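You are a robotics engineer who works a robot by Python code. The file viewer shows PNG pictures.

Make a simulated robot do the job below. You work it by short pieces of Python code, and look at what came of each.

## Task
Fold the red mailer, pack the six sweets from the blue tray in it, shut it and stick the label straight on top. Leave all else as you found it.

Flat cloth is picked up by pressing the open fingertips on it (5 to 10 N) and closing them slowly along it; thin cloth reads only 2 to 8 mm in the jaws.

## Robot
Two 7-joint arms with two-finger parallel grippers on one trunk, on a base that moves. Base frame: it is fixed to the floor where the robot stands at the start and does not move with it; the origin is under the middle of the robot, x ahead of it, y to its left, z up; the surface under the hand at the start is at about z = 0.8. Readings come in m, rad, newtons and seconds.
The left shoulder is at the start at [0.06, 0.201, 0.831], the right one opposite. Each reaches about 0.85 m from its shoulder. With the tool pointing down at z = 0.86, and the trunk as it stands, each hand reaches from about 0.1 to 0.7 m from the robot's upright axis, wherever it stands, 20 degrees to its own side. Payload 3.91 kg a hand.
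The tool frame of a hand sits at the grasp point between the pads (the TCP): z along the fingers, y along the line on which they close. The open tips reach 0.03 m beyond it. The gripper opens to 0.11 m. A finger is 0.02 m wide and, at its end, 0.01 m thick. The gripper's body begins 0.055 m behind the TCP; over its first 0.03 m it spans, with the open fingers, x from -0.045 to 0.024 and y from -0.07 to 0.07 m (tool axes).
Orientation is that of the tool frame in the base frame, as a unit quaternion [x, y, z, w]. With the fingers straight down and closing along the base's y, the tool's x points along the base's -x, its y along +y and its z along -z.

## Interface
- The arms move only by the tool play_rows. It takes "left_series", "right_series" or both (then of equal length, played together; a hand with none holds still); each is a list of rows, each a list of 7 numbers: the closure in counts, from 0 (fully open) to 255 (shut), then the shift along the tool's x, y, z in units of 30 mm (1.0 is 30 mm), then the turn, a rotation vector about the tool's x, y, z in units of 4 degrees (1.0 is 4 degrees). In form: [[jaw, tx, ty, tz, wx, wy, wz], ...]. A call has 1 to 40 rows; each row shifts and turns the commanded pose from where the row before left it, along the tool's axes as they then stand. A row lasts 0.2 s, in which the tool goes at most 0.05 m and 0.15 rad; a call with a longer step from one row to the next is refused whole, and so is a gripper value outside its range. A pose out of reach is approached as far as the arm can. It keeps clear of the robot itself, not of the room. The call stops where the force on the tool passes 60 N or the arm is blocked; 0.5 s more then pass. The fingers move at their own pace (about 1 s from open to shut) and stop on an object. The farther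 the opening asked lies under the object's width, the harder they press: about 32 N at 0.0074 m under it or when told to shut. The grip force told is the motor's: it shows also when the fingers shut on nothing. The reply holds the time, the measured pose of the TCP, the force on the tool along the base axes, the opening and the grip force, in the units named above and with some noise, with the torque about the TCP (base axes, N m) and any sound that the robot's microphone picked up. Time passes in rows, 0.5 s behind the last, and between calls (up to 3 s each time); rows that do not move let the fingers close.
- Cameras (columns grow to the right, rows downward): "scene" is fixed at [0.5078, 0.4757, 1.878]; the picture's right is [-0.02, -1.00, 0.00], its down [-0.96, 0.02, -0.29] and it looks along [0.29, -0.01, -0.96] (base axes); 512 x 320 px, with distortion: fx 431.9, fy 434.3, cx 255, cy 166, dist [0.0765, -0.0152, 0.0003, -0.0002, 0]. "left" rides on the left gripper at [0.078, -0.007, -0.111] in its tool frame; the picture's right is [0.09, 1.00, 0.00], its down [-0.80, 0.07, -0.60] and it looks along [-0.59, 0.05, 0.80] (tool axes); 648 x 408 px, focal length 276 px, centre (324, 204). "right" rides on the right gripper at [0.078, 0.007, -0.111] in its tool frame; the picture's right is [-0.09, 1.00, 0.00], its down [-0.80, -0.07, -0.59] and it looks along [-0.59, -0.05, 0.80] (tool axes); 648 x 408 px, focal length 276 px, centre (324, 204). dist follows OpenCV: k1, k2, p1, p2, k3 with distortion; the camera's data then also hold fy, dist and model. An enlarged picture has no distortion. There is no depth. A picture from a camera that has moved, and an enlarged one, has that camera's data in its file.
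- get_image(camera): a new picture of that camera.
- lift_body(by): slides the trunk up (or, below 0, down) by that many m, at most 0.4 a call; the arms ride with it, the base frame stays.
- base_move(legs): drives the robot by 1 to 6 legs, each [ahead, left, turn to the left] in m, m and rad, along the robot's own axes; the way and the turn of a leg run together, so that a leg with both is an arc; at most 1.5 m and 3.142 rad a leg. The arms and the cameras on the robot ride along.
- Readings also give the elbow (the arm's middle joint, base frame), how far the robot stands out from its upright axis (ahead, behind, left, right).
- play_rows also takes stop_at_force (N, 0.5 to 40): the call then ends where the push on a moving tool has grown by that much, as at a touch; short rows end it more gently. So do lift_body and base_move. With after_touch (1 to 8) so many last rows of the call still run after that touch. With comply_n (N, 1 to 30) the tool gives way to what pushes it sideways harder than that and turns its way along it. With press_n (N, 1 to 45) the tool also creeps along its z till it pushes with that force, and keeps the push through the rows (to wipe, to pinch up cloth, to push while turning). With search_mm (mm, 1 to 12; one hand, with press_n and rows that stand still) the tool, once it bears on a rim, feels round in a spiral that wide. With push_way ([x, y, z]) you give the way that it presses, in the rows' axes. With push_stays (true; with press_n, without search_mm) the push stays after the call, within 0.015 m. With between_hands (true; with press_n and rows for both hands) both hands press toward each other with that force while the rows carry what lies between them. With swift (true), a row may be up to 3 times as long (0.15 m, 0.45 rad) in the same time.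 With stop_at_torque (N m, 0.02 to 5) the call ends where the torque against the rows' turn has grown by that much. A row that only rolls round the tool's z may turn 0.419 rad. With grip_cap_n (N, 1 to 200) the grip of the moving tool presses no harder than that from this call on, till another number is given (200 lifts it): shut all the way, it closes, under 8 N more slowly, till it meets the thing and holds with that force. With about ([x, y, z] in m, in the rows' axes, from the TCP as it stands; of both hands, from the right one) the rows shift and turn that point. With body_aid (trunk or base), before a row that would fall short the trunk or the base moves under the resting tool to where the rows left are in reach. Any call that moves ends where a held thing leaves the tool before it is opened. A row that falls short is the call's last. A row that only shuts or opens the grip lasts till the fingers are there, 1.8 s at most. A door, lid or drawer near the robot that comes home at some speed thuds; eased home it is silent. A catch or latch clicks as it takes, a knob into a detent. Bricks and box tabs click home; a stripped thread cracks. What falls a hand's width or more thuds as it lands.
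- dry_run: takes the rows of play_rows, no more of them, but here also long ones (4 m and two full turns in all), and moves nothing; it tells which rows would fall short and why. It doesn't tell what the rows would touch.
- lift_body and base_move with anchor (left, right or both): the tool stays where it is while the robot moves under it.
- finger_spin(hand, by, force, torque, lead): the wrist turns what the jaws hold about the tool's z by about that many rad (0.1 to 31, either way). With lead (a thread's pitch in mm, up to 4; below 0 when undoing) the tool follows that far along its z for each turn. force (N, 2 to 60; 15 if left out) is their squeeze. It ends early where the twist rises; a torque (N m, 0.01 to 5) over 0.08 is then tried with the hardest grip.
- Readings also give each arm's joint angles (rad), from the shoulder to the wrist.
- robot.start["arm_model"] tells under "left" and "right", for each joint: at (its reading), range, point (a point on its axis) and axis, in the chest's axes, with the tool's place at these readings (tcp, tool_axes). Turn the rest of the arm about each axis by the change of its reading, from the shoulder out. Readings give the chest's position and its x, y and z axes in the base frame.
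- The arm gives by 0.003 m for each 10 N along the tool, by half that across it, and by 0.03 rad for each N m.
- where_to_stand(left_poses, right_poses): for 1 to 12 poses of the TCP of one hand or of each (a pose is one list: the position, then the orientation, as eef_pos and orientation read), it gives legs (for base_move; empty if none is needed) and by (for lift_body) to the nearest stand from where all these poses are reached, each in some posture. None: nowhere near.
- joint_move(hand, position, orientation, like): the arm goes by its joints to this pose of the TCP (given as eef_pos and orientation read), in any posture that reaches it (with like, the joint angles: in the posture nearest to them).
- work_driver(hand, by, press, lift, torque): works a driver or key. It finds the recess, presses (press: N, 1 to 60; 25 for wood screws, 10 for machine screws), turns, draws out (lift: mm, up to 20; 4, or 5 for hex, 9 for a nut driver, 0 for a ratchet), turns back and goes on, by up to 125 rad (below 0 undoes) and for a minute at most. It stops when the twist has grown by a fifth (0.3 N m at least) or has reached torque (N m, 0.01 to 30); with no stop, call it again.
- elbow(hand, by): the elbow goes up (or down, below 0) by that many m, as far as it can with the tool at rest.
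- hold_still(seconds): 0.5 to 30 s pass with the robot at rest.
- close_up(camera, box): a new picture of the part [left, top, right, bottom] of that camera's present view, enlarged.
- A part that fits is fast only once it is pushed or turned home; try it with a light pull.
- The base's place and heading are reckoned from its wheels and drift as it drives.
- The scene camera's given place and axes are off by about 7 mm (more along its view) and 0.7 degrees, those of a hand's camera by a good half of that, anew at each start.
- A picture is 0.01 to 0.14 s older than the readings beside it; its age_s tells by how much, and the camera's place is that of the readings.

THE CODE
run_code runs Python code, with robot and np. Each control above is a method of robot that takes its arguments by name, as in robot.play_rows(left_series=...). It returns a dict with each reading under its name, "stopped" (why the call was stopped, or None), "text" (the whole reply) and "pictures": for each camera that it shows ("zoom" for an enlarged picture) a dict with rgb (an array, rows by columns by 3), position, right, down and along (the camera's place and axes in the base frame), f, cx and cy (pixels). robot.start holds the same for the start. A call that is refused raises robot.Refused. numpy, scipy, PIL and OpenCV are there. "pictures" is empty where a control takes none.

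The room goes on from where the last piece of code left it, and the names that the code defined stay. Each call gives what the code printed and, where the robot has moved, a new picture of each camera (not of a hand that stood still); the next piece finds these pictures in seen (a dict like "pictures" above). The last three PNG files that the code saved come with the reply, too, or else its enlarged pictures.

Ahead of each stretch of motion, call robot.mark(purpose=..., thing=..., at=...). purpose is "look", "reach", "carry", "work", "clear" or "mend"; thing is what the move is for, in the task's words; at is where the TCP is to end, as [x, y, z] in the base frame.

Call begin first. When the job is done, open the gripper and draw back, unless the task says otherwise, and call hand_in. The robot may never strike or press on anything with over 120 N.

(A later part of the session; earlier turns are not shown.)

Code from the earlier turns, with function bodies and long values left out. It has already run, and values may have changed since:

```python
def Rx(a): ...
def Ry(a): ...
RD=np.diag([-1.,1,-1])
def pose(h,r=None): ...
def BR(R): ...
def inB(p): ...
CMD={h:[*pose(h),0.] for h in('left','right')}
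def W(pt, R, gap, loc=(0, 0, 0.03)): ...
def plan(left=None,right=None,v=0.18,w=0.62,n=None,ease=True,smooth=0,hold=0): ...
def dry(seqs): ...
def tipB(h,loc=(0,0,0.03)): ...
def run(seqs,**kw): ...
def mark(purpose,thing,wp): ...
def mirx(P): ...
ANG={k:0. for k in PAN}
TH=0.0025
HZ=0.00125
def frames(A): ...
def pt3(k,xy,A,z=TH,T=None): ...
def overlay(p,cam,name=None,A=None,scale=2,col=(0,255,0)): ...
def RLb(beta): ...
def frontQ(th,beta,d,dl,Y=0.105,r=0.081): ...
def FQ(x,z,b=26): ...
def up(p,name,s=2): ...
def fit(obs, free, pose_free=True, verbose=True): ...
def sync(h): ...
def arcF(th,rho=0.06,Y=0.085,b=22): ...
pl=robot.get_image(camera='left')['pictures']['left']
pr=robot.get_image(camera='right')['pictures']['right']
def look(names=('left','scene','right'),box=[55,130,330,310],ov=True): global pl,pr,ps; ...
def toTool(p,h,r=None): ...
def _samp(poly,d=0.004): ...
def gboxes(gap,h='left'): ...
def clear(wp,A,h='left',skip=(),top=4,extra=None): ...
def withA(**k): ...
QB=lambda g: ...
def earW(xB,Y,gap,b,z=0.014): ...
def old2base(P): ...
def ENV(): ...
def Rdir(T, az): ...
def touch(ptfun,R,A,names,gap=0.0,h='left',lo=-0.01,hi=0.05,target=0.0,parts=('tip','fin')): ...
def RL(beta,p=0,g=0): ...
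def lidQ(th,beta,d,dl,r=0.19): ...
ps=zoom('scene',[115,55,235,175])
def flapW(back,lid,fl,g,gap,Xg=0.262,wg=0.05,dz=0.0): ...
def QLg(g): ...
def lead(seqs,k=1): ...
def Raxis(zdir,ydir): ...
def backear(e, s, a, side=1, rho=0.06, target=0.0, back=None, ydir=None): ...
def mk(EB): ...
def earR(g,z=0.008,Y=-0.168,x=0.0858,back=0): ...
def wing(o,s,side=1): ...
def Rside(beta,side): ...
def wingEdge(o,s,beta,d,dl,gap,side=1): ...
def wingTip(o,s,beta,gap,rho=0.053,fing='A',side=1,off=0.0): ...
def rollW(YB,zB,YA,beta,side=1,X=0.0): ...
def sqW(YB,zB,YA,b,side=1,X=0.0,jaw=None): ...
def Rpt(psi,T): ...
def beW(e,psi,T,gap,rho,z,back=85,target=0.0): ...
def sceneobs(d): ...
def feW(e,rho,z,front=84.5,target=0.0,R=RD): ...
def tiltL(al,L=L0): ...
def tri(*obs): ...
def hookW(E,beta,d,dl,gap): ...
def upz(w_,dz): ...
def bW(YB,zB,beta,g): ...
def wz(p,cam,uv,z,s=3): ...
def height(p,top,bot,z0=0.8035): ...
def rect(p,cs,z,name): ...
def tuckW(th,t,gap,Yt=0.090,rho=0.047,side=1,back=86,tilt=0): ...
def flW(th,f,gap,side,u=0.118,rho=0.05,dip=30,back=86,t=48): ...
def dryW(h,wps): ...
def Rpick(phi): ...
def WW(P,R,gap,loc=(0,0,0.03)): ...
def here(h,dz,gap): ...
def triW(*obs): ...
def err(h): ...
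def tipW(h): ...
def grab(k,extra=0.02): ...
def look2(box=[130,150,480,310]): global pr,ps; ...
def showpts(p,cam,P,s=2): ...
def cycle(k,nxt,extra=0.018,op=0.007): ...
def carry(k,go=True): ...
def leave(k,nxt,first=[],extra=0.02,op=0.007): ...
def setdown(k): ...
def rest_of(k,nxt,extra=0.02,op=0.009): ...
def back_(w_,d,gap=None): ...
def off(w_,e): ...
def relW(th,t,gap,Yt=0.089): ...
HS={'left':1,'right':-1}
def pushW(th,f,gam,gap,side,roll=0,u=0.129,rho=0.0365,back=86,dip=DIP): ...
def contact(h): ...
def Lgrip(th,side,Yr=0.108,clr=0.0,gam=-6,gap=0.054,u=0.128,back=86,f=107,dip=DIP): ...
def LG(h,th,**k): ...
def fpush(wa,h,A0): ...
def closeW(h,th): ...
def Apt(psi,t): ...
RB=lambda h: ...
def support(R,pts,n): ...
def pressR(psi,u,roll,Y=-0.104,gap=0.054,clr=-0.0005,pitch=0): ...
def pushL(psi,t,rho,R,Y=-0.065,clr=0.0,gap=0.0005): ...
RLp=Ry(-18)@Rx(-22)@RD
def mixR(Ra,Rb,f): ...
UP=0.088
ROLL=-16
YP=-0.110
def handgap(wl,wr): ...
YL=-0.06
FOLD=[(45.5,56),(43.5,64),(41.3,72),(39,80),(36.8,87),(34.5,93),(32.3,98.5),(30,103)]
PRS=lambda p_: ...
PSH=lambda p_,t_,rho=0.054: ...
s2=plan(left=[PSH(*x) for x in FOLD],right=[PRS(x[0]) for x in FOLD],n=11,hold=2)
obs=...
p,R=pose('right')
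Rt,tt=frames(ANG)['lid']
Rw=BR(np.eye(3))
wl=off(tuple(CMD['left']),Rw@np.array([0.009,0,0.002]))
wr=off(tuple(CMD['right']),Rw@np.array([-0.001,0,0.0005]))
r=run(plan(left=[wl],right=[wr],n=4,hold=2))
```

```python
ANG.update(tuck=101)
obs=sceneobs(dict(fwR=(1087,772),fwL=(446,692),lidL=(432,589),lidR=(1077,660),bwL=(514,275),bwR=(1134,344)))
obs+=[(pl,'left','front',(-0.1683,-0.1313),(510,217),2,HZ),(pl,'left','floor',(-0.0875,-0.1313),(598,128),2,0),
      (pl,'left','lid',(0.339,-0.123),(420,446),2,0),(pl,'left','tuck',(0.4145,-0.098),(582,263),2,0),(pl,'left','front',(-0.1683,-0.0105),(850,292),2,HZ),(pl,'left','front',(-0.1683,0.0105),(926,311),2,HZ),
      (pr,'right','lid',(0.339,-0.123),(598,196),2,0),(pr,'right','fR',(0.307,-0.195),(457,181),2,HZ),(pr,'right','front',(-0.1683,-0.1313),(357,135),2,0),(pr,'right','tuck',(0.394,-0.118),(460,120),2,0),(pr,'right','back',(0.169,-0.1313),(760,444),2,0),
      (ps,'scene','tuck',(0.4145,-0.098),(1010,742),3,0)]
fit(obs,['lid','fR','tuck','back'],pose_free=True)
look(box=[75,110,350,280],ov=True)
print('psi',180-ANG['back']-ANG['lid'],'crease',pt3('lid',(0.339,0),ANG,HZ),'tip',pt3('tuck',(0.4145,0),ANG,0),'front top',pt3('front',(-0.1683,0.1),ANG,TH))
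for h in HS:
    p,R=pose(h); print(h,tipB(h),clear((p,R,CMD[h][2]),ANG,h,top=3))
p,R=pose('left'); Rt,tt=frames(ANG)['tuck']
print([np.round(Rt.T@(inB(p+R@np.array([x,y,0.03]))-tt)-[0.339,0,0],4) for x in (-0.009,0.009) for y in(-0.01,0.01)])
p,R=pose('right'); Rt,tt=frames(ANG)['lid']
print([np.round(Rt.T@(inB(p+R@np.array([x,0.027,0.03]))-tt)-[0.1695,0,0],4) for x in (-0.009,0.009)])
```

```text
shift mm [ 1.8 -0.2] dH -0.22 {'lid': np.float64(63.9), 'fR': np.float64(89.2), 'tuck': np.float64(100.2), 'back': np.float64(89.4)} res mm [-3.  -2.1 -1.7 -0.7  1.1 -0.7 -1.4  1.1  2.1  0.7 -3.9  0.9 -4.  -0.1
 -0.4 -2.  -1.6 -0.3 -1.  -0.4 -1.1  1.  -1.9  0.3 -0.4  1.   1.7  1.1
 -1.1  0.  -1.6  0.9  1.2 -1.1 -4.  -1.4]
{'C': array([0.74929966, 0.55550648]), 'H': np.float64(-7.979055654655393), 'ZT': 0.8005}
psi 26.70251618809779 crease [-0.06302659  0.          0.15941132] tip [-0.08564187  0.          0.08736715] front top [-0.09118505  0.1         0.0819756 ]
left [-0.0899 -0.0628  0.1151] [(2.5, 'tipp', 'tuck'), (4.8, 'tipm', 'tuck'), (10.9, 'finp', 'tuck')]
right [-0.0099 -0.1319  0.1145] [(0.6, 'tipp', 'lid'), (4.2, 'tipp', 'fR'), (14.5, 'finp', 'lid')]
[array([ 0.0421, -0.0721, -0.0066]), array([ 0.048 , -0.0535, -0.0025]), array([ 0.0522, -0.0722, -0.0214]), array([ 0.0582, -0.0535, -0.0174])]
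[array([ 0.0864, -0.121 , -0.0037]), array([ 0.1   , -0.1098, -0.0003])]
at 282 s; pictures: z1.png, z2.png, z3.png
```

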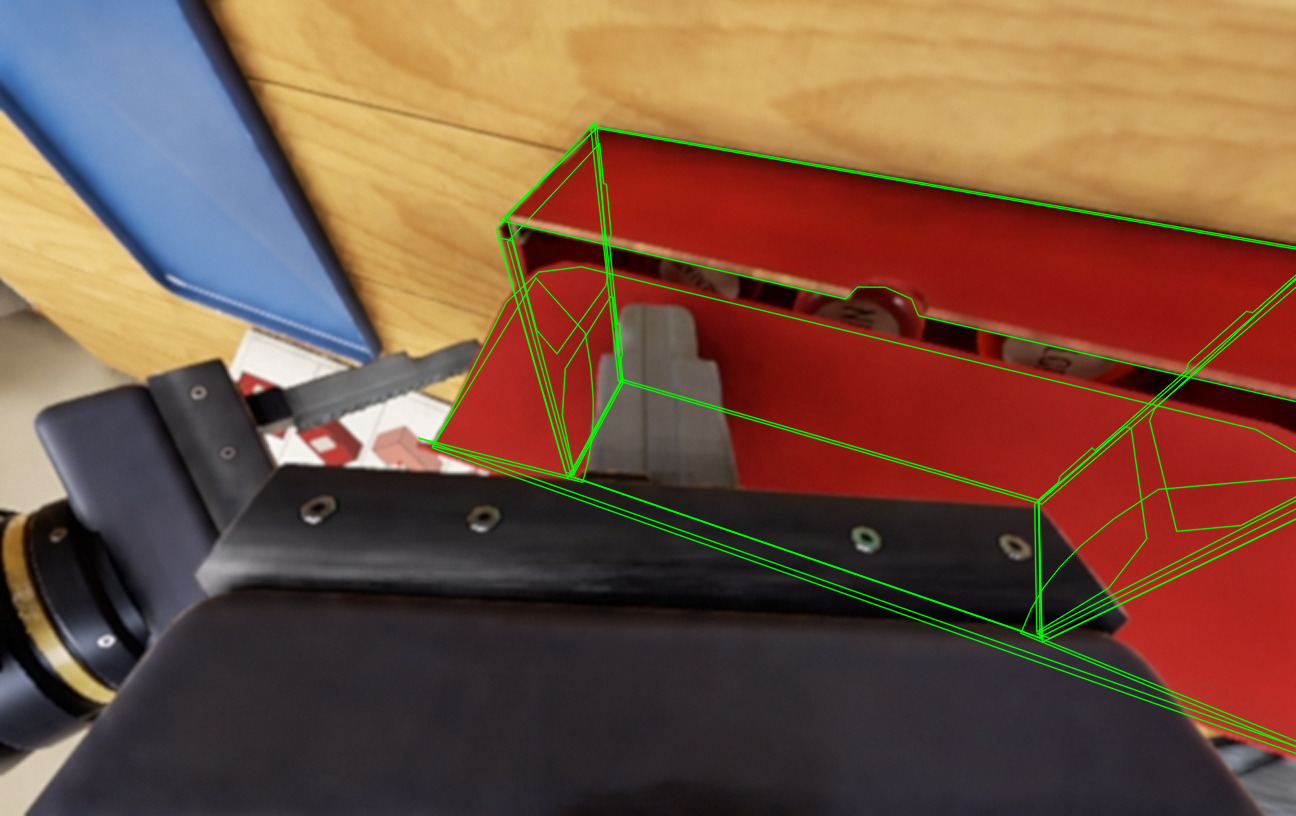

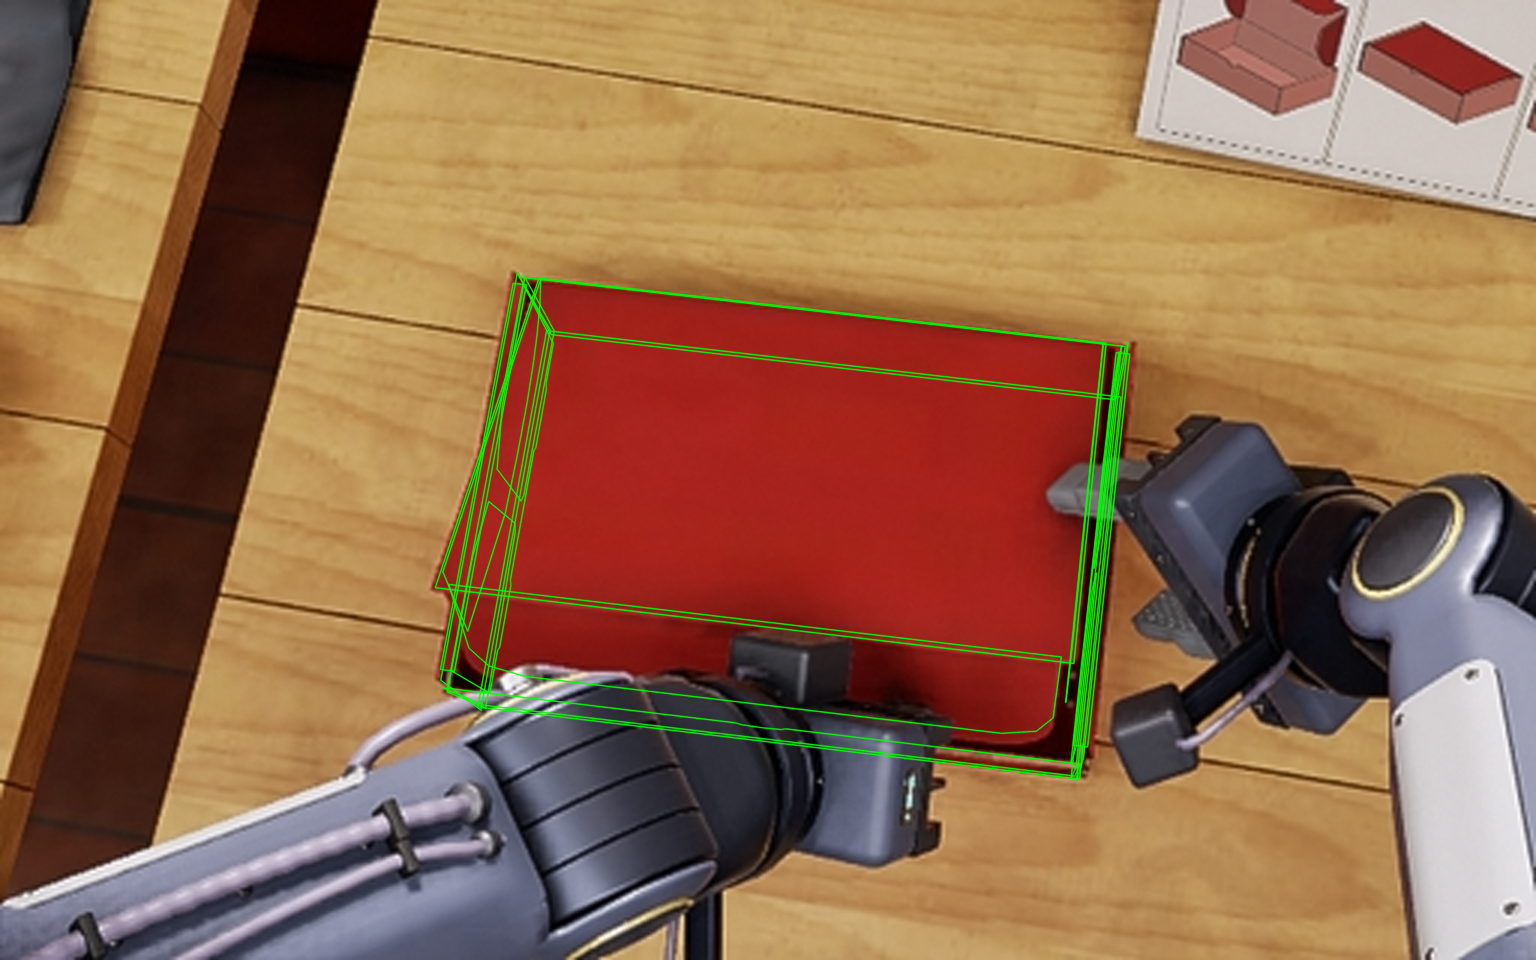

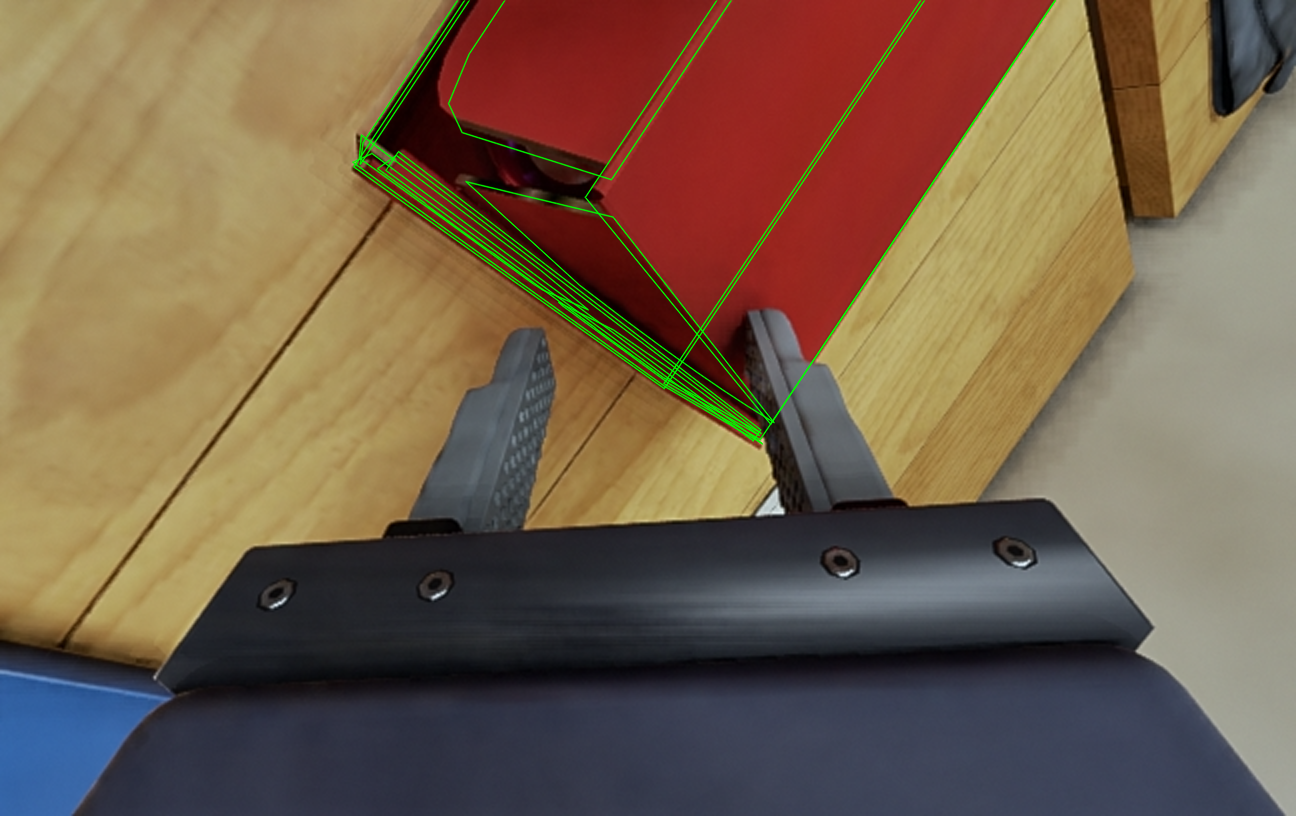

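```python
Rw=BR(np.eye(3)); BK=ANG['back']
def lidpt(psi,u=0.100): return pt3('lid',(0.1695+u,0),Apt(psi,90),0)
c0={h:tuple(CMD[h]) for h in HS}; P0=lidpt(26.7)
WL=[off(c0['left'],Rw@np.array([0.0015,0,-0.002])),off(c0['left'],Rw@np.array([0.002,0,-0.0045])),off(c0['left'],Rw@np.array([0.0,0,-0.008])),off(c0['left'],Rw@np.array([-0.002,0,-0.011]))]
WR=[off(c0['right'],Rw@(lidpt(p_)-P0)) for p_ in (25.2,23.6,22,20.2)]
sq={'left':WL,'right':WR}
mark('work','red mailer lid',WR[-1])
r=run(sq,stop_at_force=9)
print(r['text'][:900])
look(box=[75,110,350,280],ov=False)
```

```text
t 282.8 stopped: None
  left eef_pos=[0.6426, 0.5187, 0.93] orientation=[0.095, 0.967, -0.194, 0.138] contact_force=[-4.5, 0.8, -2.3] wrist_torque=[0.03, 0.17, -0.05] finger_gap=0.0 grip_force=24.7
  right eef_pos=[0.7099, 0.413, 0.93] orientation=[0.404, 0.871, 0.278, 0.031] contact_force=[2.4, -0.5, 6.8] wrist_torque=[0.23, -0.15, -0.05] finger_gap=0.055 grip_force=1.9
  | left joints allow a turn about the tool's z of: [4.538, -3.316]
  | right joints allow a turn about the tool's z of: [3.142, -3.491]
   left tipB [-0.0921 -0.0622  0.1029] meas-cmd mm [-3.4  1.7 -7.2] deg [ 0.5  0.3 -0.3] F_B [-4.6  0.2 -2.3] q [-0.438, 0.312, 0.3, 2.201, -0.503, 0.456, 0.962]
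   right tipB [-0.0129 -0.1318  0.1042] meas-cmd mm [ 1.8  1.2 -1.2] deg [ 0.3 -1.2 -0.3] F_B [ 2.4 -0.2  6.8] q [-1.007, 0.344, -1.101, 2.124, 0.744, 0.731, 0.199]
t: 282.8
left_eef_pos: [0.6426, 0.5187, 0.93]
left_orientation: [0.095, 0.967, -0.194, 0.138]
left_contact_force: [-4.5, 0.8, -2.3]
left_wrist_torque: [0.03, 0.17, -0.05]
left_finger_gap: 0.0
left_grip_force: 24.7
left_joint angles: [-0.438, 0.312, 0.3, 2.201, -0.503, 0.456, 0.962]
left_elbow: [0.4818, 0.8282, 1.2979]
right_eef_pos: [0.7099, 0.413, 0.93]
right_orientation: [0.404, 0.871, 0.278, 0.031]
right_contact_force: [2.4, -0.5, 6.8]
right_wrist_torque: [0.23, -0.15, -0.05]
right_finger_gap: 0.055
right_grip_force: 1.9
right_joint angles: [-1.007, 0.344, -1.101, 2.124, 0.744, 0.731, 0.199]
right_elbow: [0.417, 0.3381, 1.3113]
left joints allow a turn about the tool's z of: [4.538, -3.316]
right joints allow a turn about the tool's z of: [3.142, -3.491]
trunk travel left (down, up): [-0.425, 0.165]
robot x, y, heading: [0.3119, 0.562, -0.064]
stands out: [0.444, 0.287, 0.347, 0.297]
at 283 s; pictures: scene, right, left, z1.png, z2.png, z3.png
```

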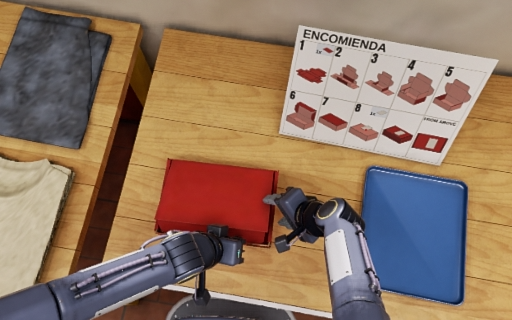

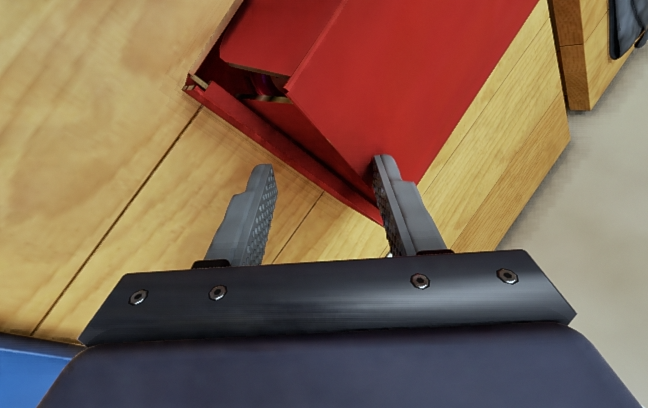

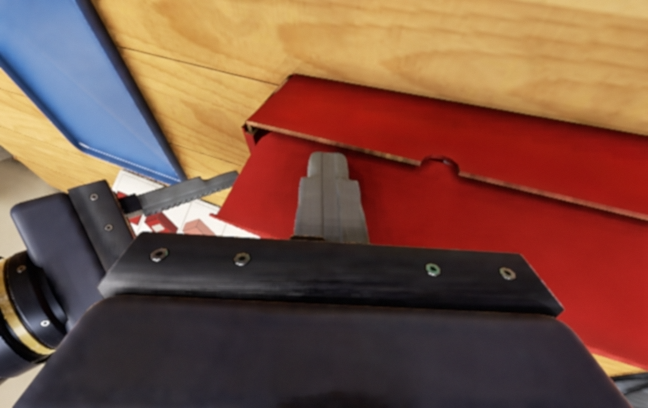

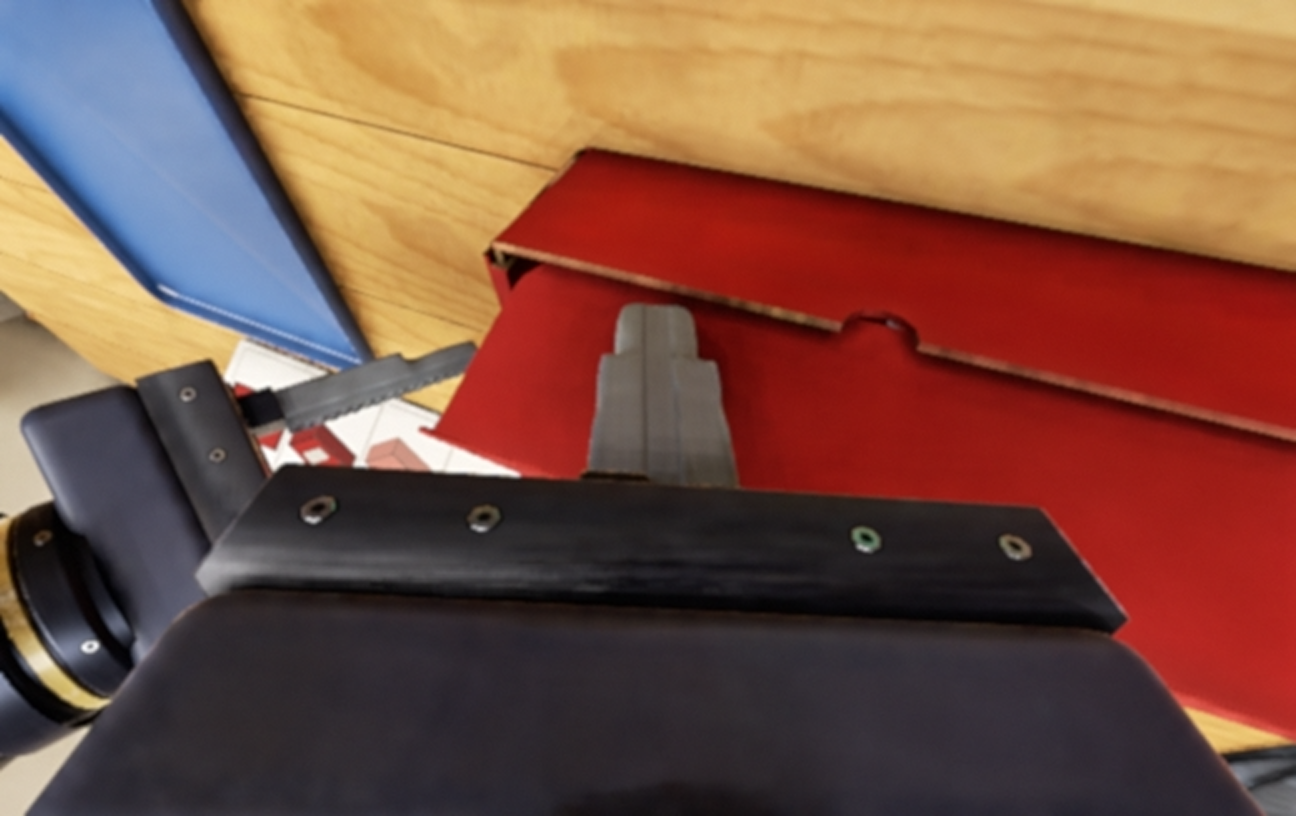

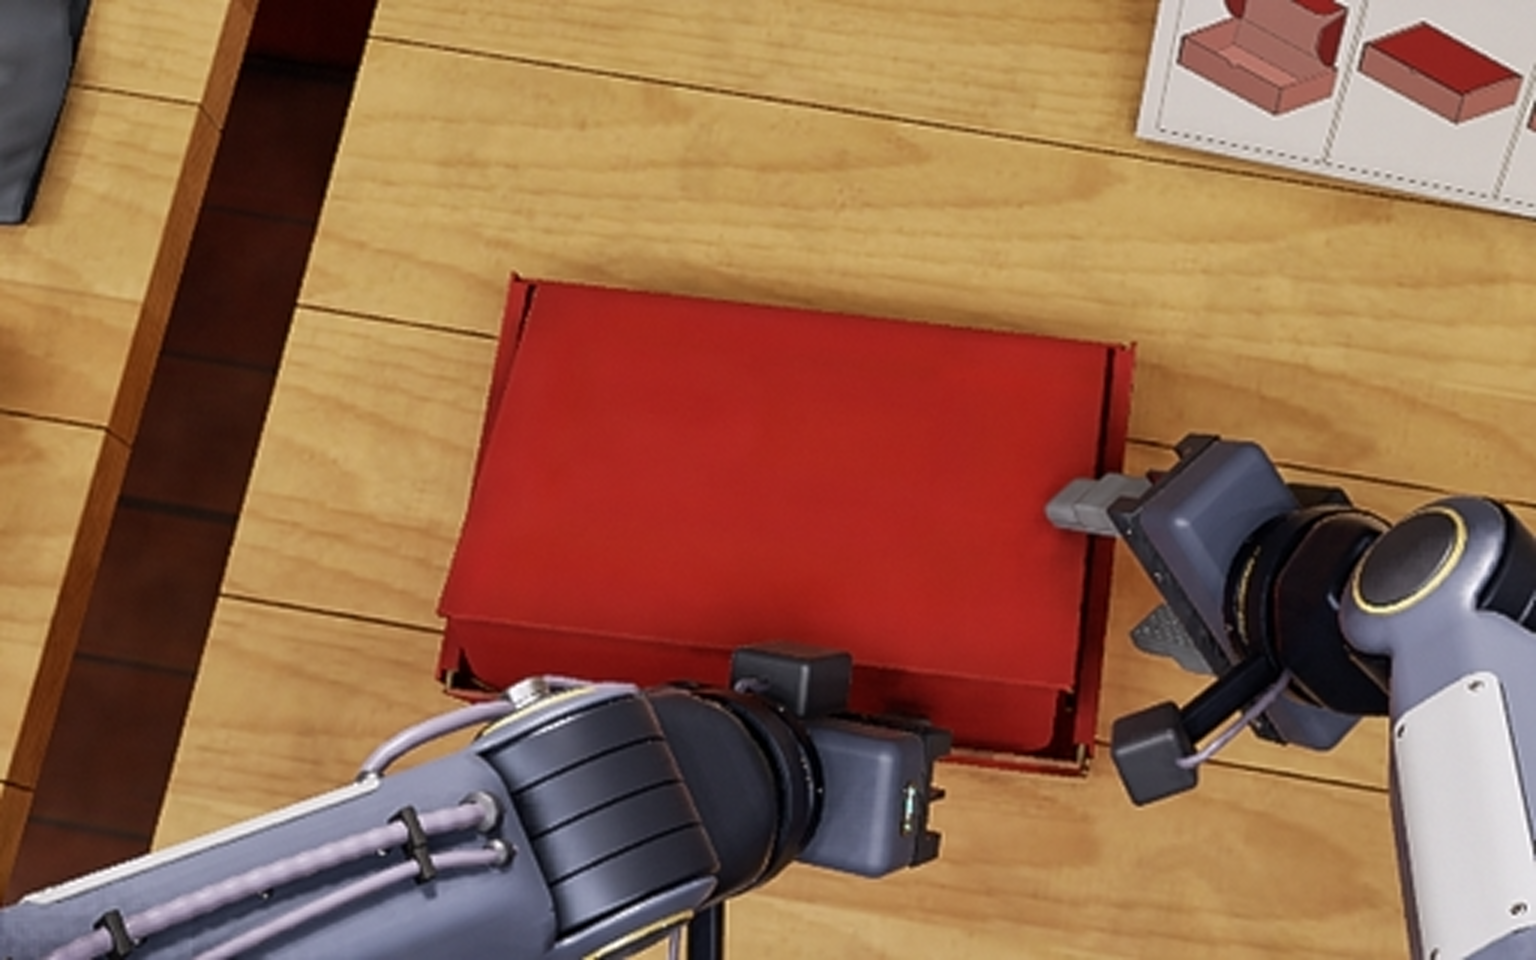

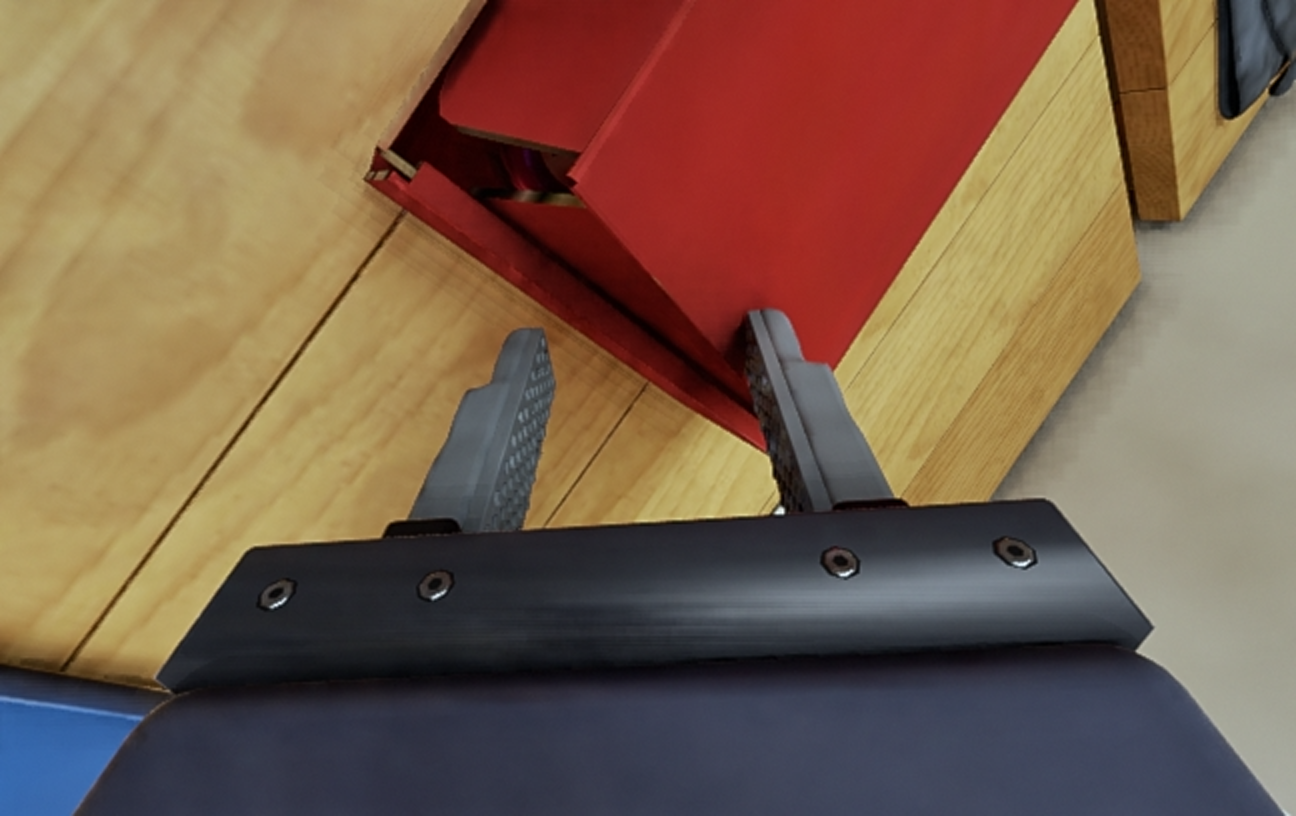

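```python
c0={h:tuple(CMD[h]) for h in HS}; P0=lidpt(20.4)
RLs=Ry(-22)@Rx(-10)@RD
WL=[off(c0['left'],Rw@np.array([-0.008,0,0.002])),off(c0['left'],Rw@np.array([-0.018,0.012,0.02])),W((-0.105,0.05,0.19),mixR(RLp,RLs,0.7),0.0005),W((-0.10,0.11,0.21),RLs,0.0005)]
WR=[off(c0['right'],Rw@(lidpt(p_)-P0)) for p_ in (18,15,12,9,6)]
sq=plan(left=WL,right=WR,n=9)
for i in range(9):
    psi=np.interp(i,[0,8],[19.5,6]); print(i,np.round(inB(sq['left'][i][0]+sq['left'][i][1][:,2]*0.03),3),clear(off(sq['left'][i],err('left')),Apt(psi,92),'left',top=1),clear(off(sq['right'][i],err('right')),Apt(psi,92),'right',top=1,skip=('lid','fR')),round(handgap(sq['left'][i],sq['right'][i]),3))
dry(sq)
mark('work','red mailer lid',WR[-1])
r=run(sq)
look(box=[75,110,350,280],ov=False)
```

```text
0 [-0.098 -0.061  0.116] [(9.0, 'tipp', 'tuck')] [(10.5, 'tipm', 'oR')] 0.042
1 [-0.106 -0.045  0.134] [(22.4, 'tipp', 'tuck')] [(9.1, 'tipm', 'oR')] 0.049
2 [-0.106 -0.022  0.147] [(26.0, 'tipp', 'lid')] [(8.4, 'tipm', 'oR')] 0.07
3 [-0.106  0.001  0.161] [(35.9, 'tipp', 'lid')] [(8.5, 'tipm', 'oR')] 0.092
4 [-0.105  0.024  0.175] [(51.1, 'tipp', 'lid')] [(8.4, 'tipm', 'oR')] 0.116
5 [-0.105  0.047  0.188] [(68.1, 'tipp', 'lid')] [(8.4, 'tipm', 'oR')] 0.139
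6 [-0.103  0.072  0.197] [(80.6, 'tipp', 'lid')] [(8.5, 'tipm', 'oR')] 0.164
7 [-0.101  0.097  0.206] [(92.2, 'tipp', 'lid')] [(8.6, 'tipm', 'oR')] 0.188
8 [-0.1   0.11  0.21] [(100.4, 'tipp', 'lid')] [(8.4, 'tipm', 'oR')] 0.2
dry(9 rows): every row is in reach
t 285.8 stopped: None
  left eef_pos=[0.6536, 0.6856, 1.0349] orientation=[0.09, 0.974, -0.098, 0.185] contact_force=[0.2, -0.2, -0.6] wrist_torque=[-0.01, 0.02, 0.0] finger_gap=0.0 grip_force=24.4
  right eef_pos=[0.7016, 0.412, 0.905] orientation=[0.403, 0.872, 0.274, 0.033] contact_force=[1.6, -0.2, 4.3] wrist_torque=[0.11, -0.15, -0.07] finger_gap=0.0546 grip_force=2.0
  | left joints allow a turn about the tool's z of: [3.491, -3.491]
  | right joints allow a turn about the tool's z of: [3.316, -3.491]
   left tipB [-0.1017  0.1103  0.207 ] meas-cmd mm [-1.7  0.6 -3. ] deg [ 0.2 -0.2 -0.6] F_B [ 0.2 -0.2 -0.6] q [-0.237, -0.204, 0.197, 2.136, -0.279, 0.941, 0.382]
   right tipB [-0.0209 -0.1342  0.0791] meas-cmd mm [-0.5 -0.7 -1.9] deg [-0.2 -1.2 -0.2] F_B [1.6 0.  4.3] q [-0.915, 0.375, -1.023, 2.176, 0.833, 0.67, 0.082]
at 286 s; pictures: scene, right, left, z1.png, z2.png, z3.png
```

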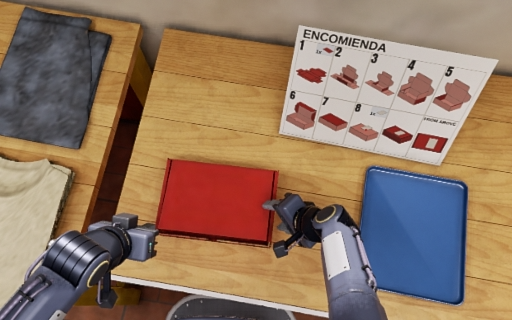

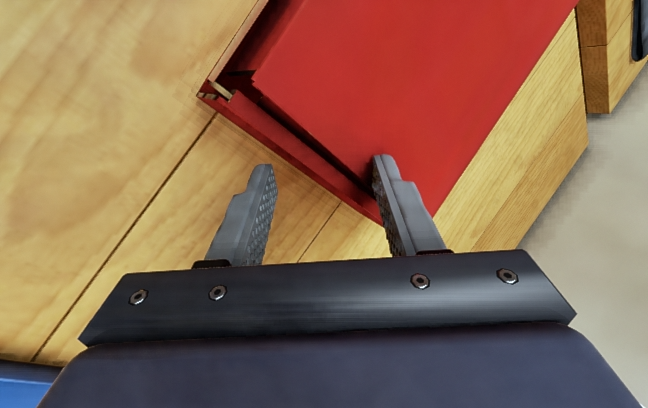

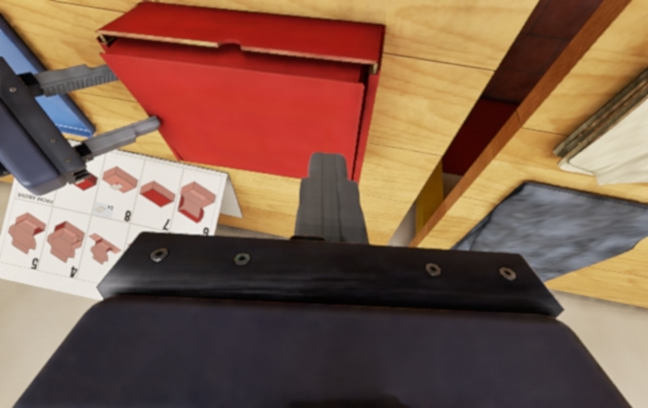

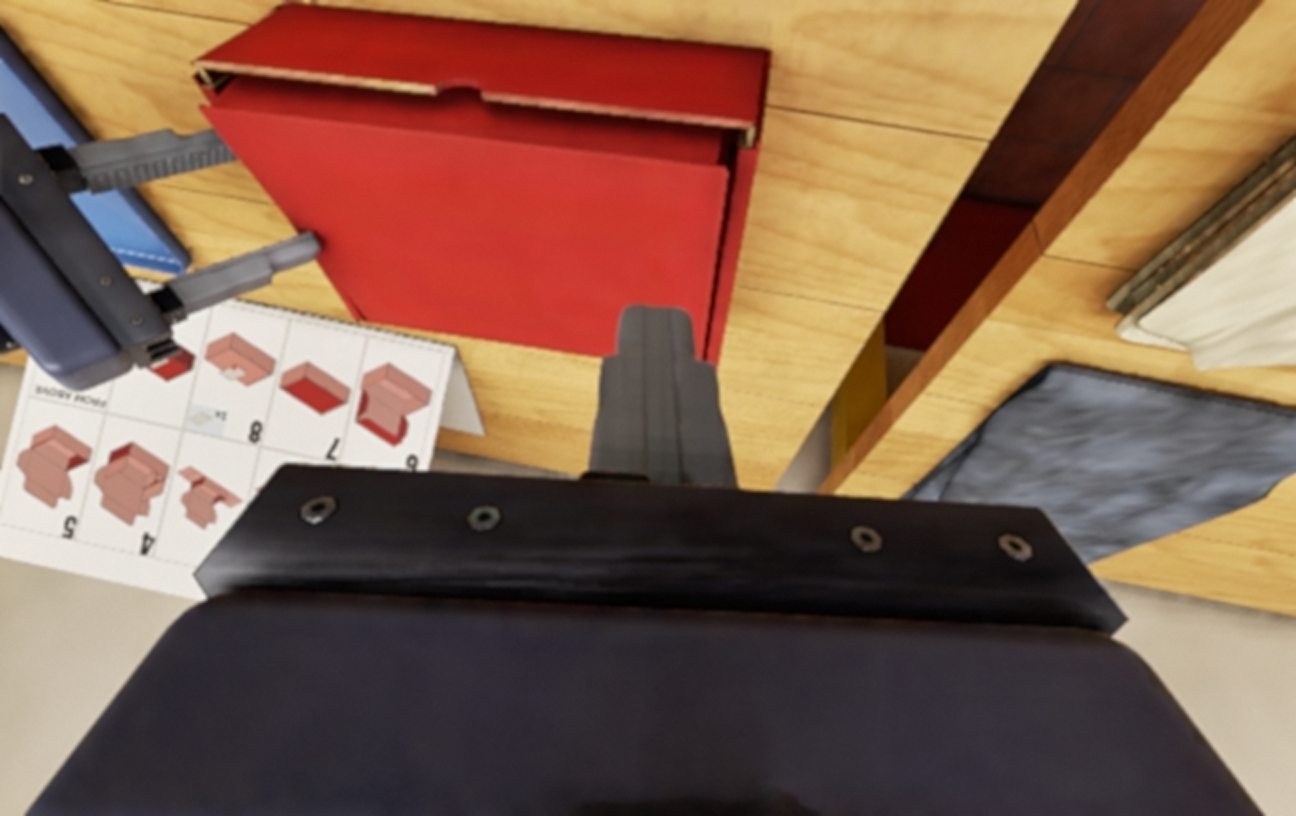

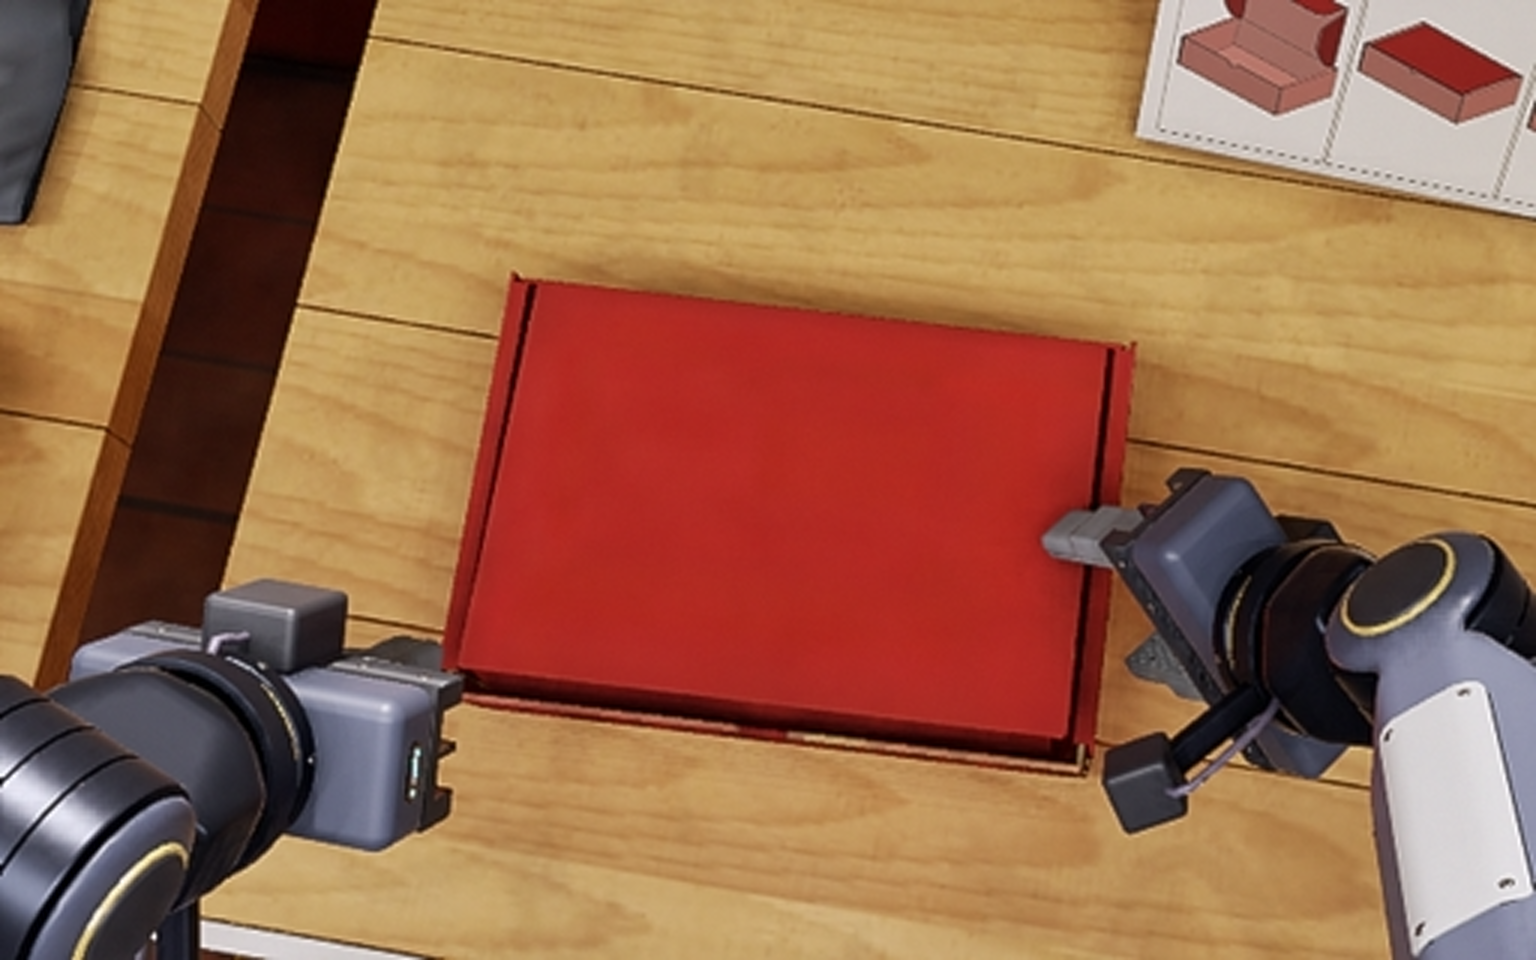

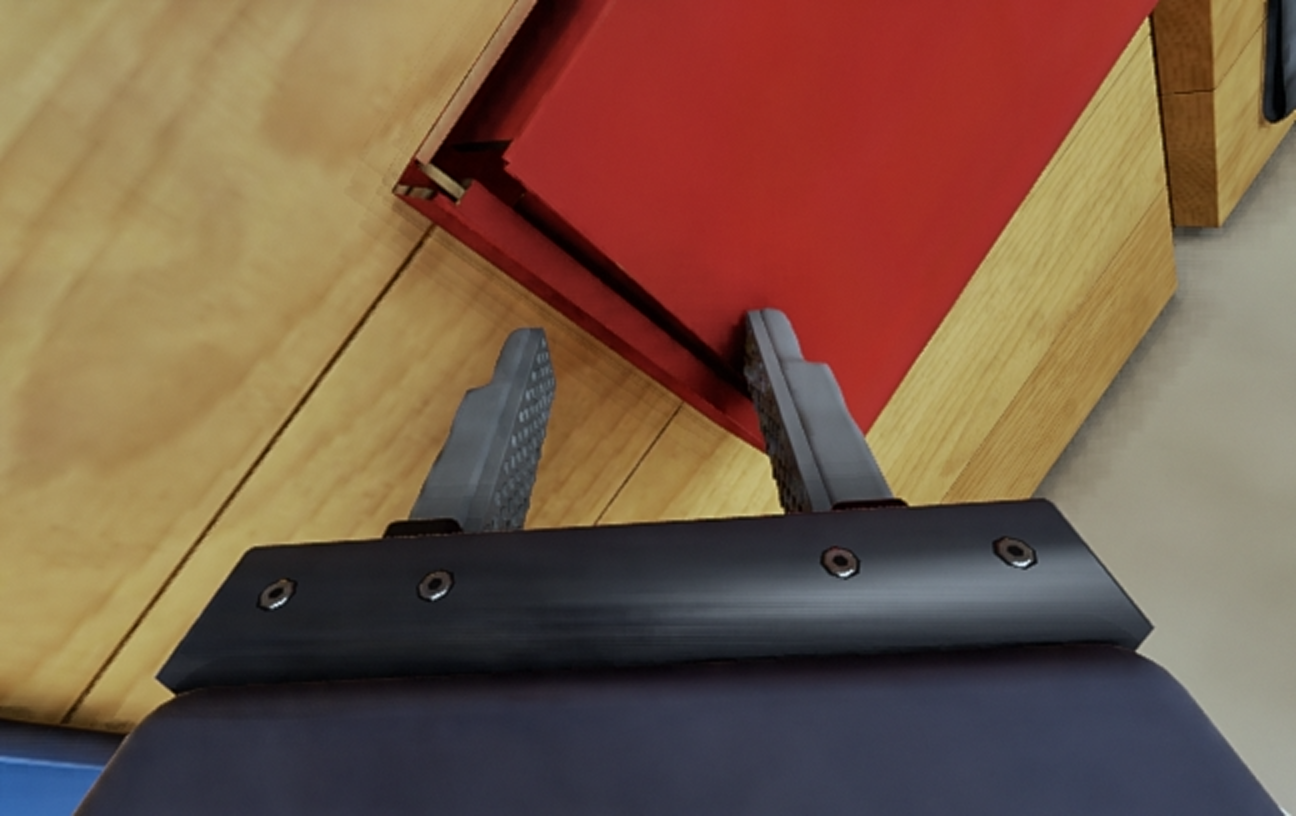

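```python
c0={h:tuple(CMD[h]) for h in HS}; P0=lidpt(6)
PS_=[4,2,0.5,-1,-2.5,-4]
WR=[off(c0['right'],Rw@(lidpt(p_)-P0+np.array([0,0.0015*min(1,(6-p_)/6),0]))) for p_ in PS_]
for p_,w_ in zip(PS_,WR): print(p_,clear(off(w_,err('right')),Apt(p_,86),'right',top=3,skip=('lid','fR')))
mark('work','red mailer lid',WR[3])
r=run({'right':WR},stop_at_force=6)
print(r['text'][:300])
look(box=[75,110,350,280],ov=False)
```

```text
4 [(4.8, 'tipp', 'iR'), (4.8, 'tipp', 'sR'), (9.8, 'tipp', 'oR')]
2 [(3.5, 'tipp', 'iR'), (3.5, 'tipp', 'sR'), (8.6, 'tipp', 'oR')]
0.5 [(2.5, 'tipp', 'sR'), (2.6, 'tipp', 'iR'), (7.6, 'tipp', 'oR')]
-1 [(1.4, 'tipp', 'iR'), (1.4, 'tipp', 'sR'), (6.4, 'tipp', 'oR')]
-2.5 [(0.1, 'tipp', 'iR'), (0.1, 'tipp', 'sR'), (5.1, 'tipp', 'oR')]
-4 [(-1.2, 'tipp', 'iR'), (-1.2, 'tipp', 'sR'), (3.8, 'tipp', 'oR')]
t 287.3 stopped: stopped in row 5 (right hand): the force on the tool changed by as much as was asked; the commanded pose now lies on the row's line, as far along as the tool got
  left eef_pos=[0.6535, 0.6858, 1.0344] orientation=[0.09, 0.974, -0.098, 0.185] contact_force=[0.2, -1.2, 0.4] wrist_torque=[-0.01, -0.01, -0.02] finger_gap=0.0 grip_force=25.0
  right eef_pos=[0.7004, 0.415, 0.8936] orientation=[0.404, 0.872, 0.275, 0.031] contact_force=[-0.2, -0.4, 1.1] wrist_torque=[-0.02, 0.04, -0.02] finger_gap=0.0542 grip_force=0.0
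  | right joints allow a turn about the tool's z of: [3.316, -4.887]
  | stopped in row 5 (right hand): the force on the tool changed by as much as was asked; the commanded pose now lies on the row's line, as far along as the tool got
   right tipB [-0.0226 -0.1313  0.0677] meas-cmd mm [0. 0. 0.] deg [0. 0. 0.] F_B [-0.1 -0.4  1.1] q [-0.899, 0.408, -1.018, 2.19, 0.897, 0.663, 0.021]
t: 287.3
left_eef_pos: [0.6535, 0.6858, 1.0344]
left_orientation: [0.09, 0.974, -0.098, 0.185]
left_contact_force: [0.2, -1.2, 0.4]
left_wrist_torque: [-0.01, -0.01, -0.02]
left_finger_gap: 0.0
left_grip_force: 25.0
left_joint angles: [-0.239, -0.204, 0.197, 2.135, -0.279, 0.942, 0.38]
left_elbow: [
at 287 s; pictures: scene, right, z1.png, z2.png, z3.png
```

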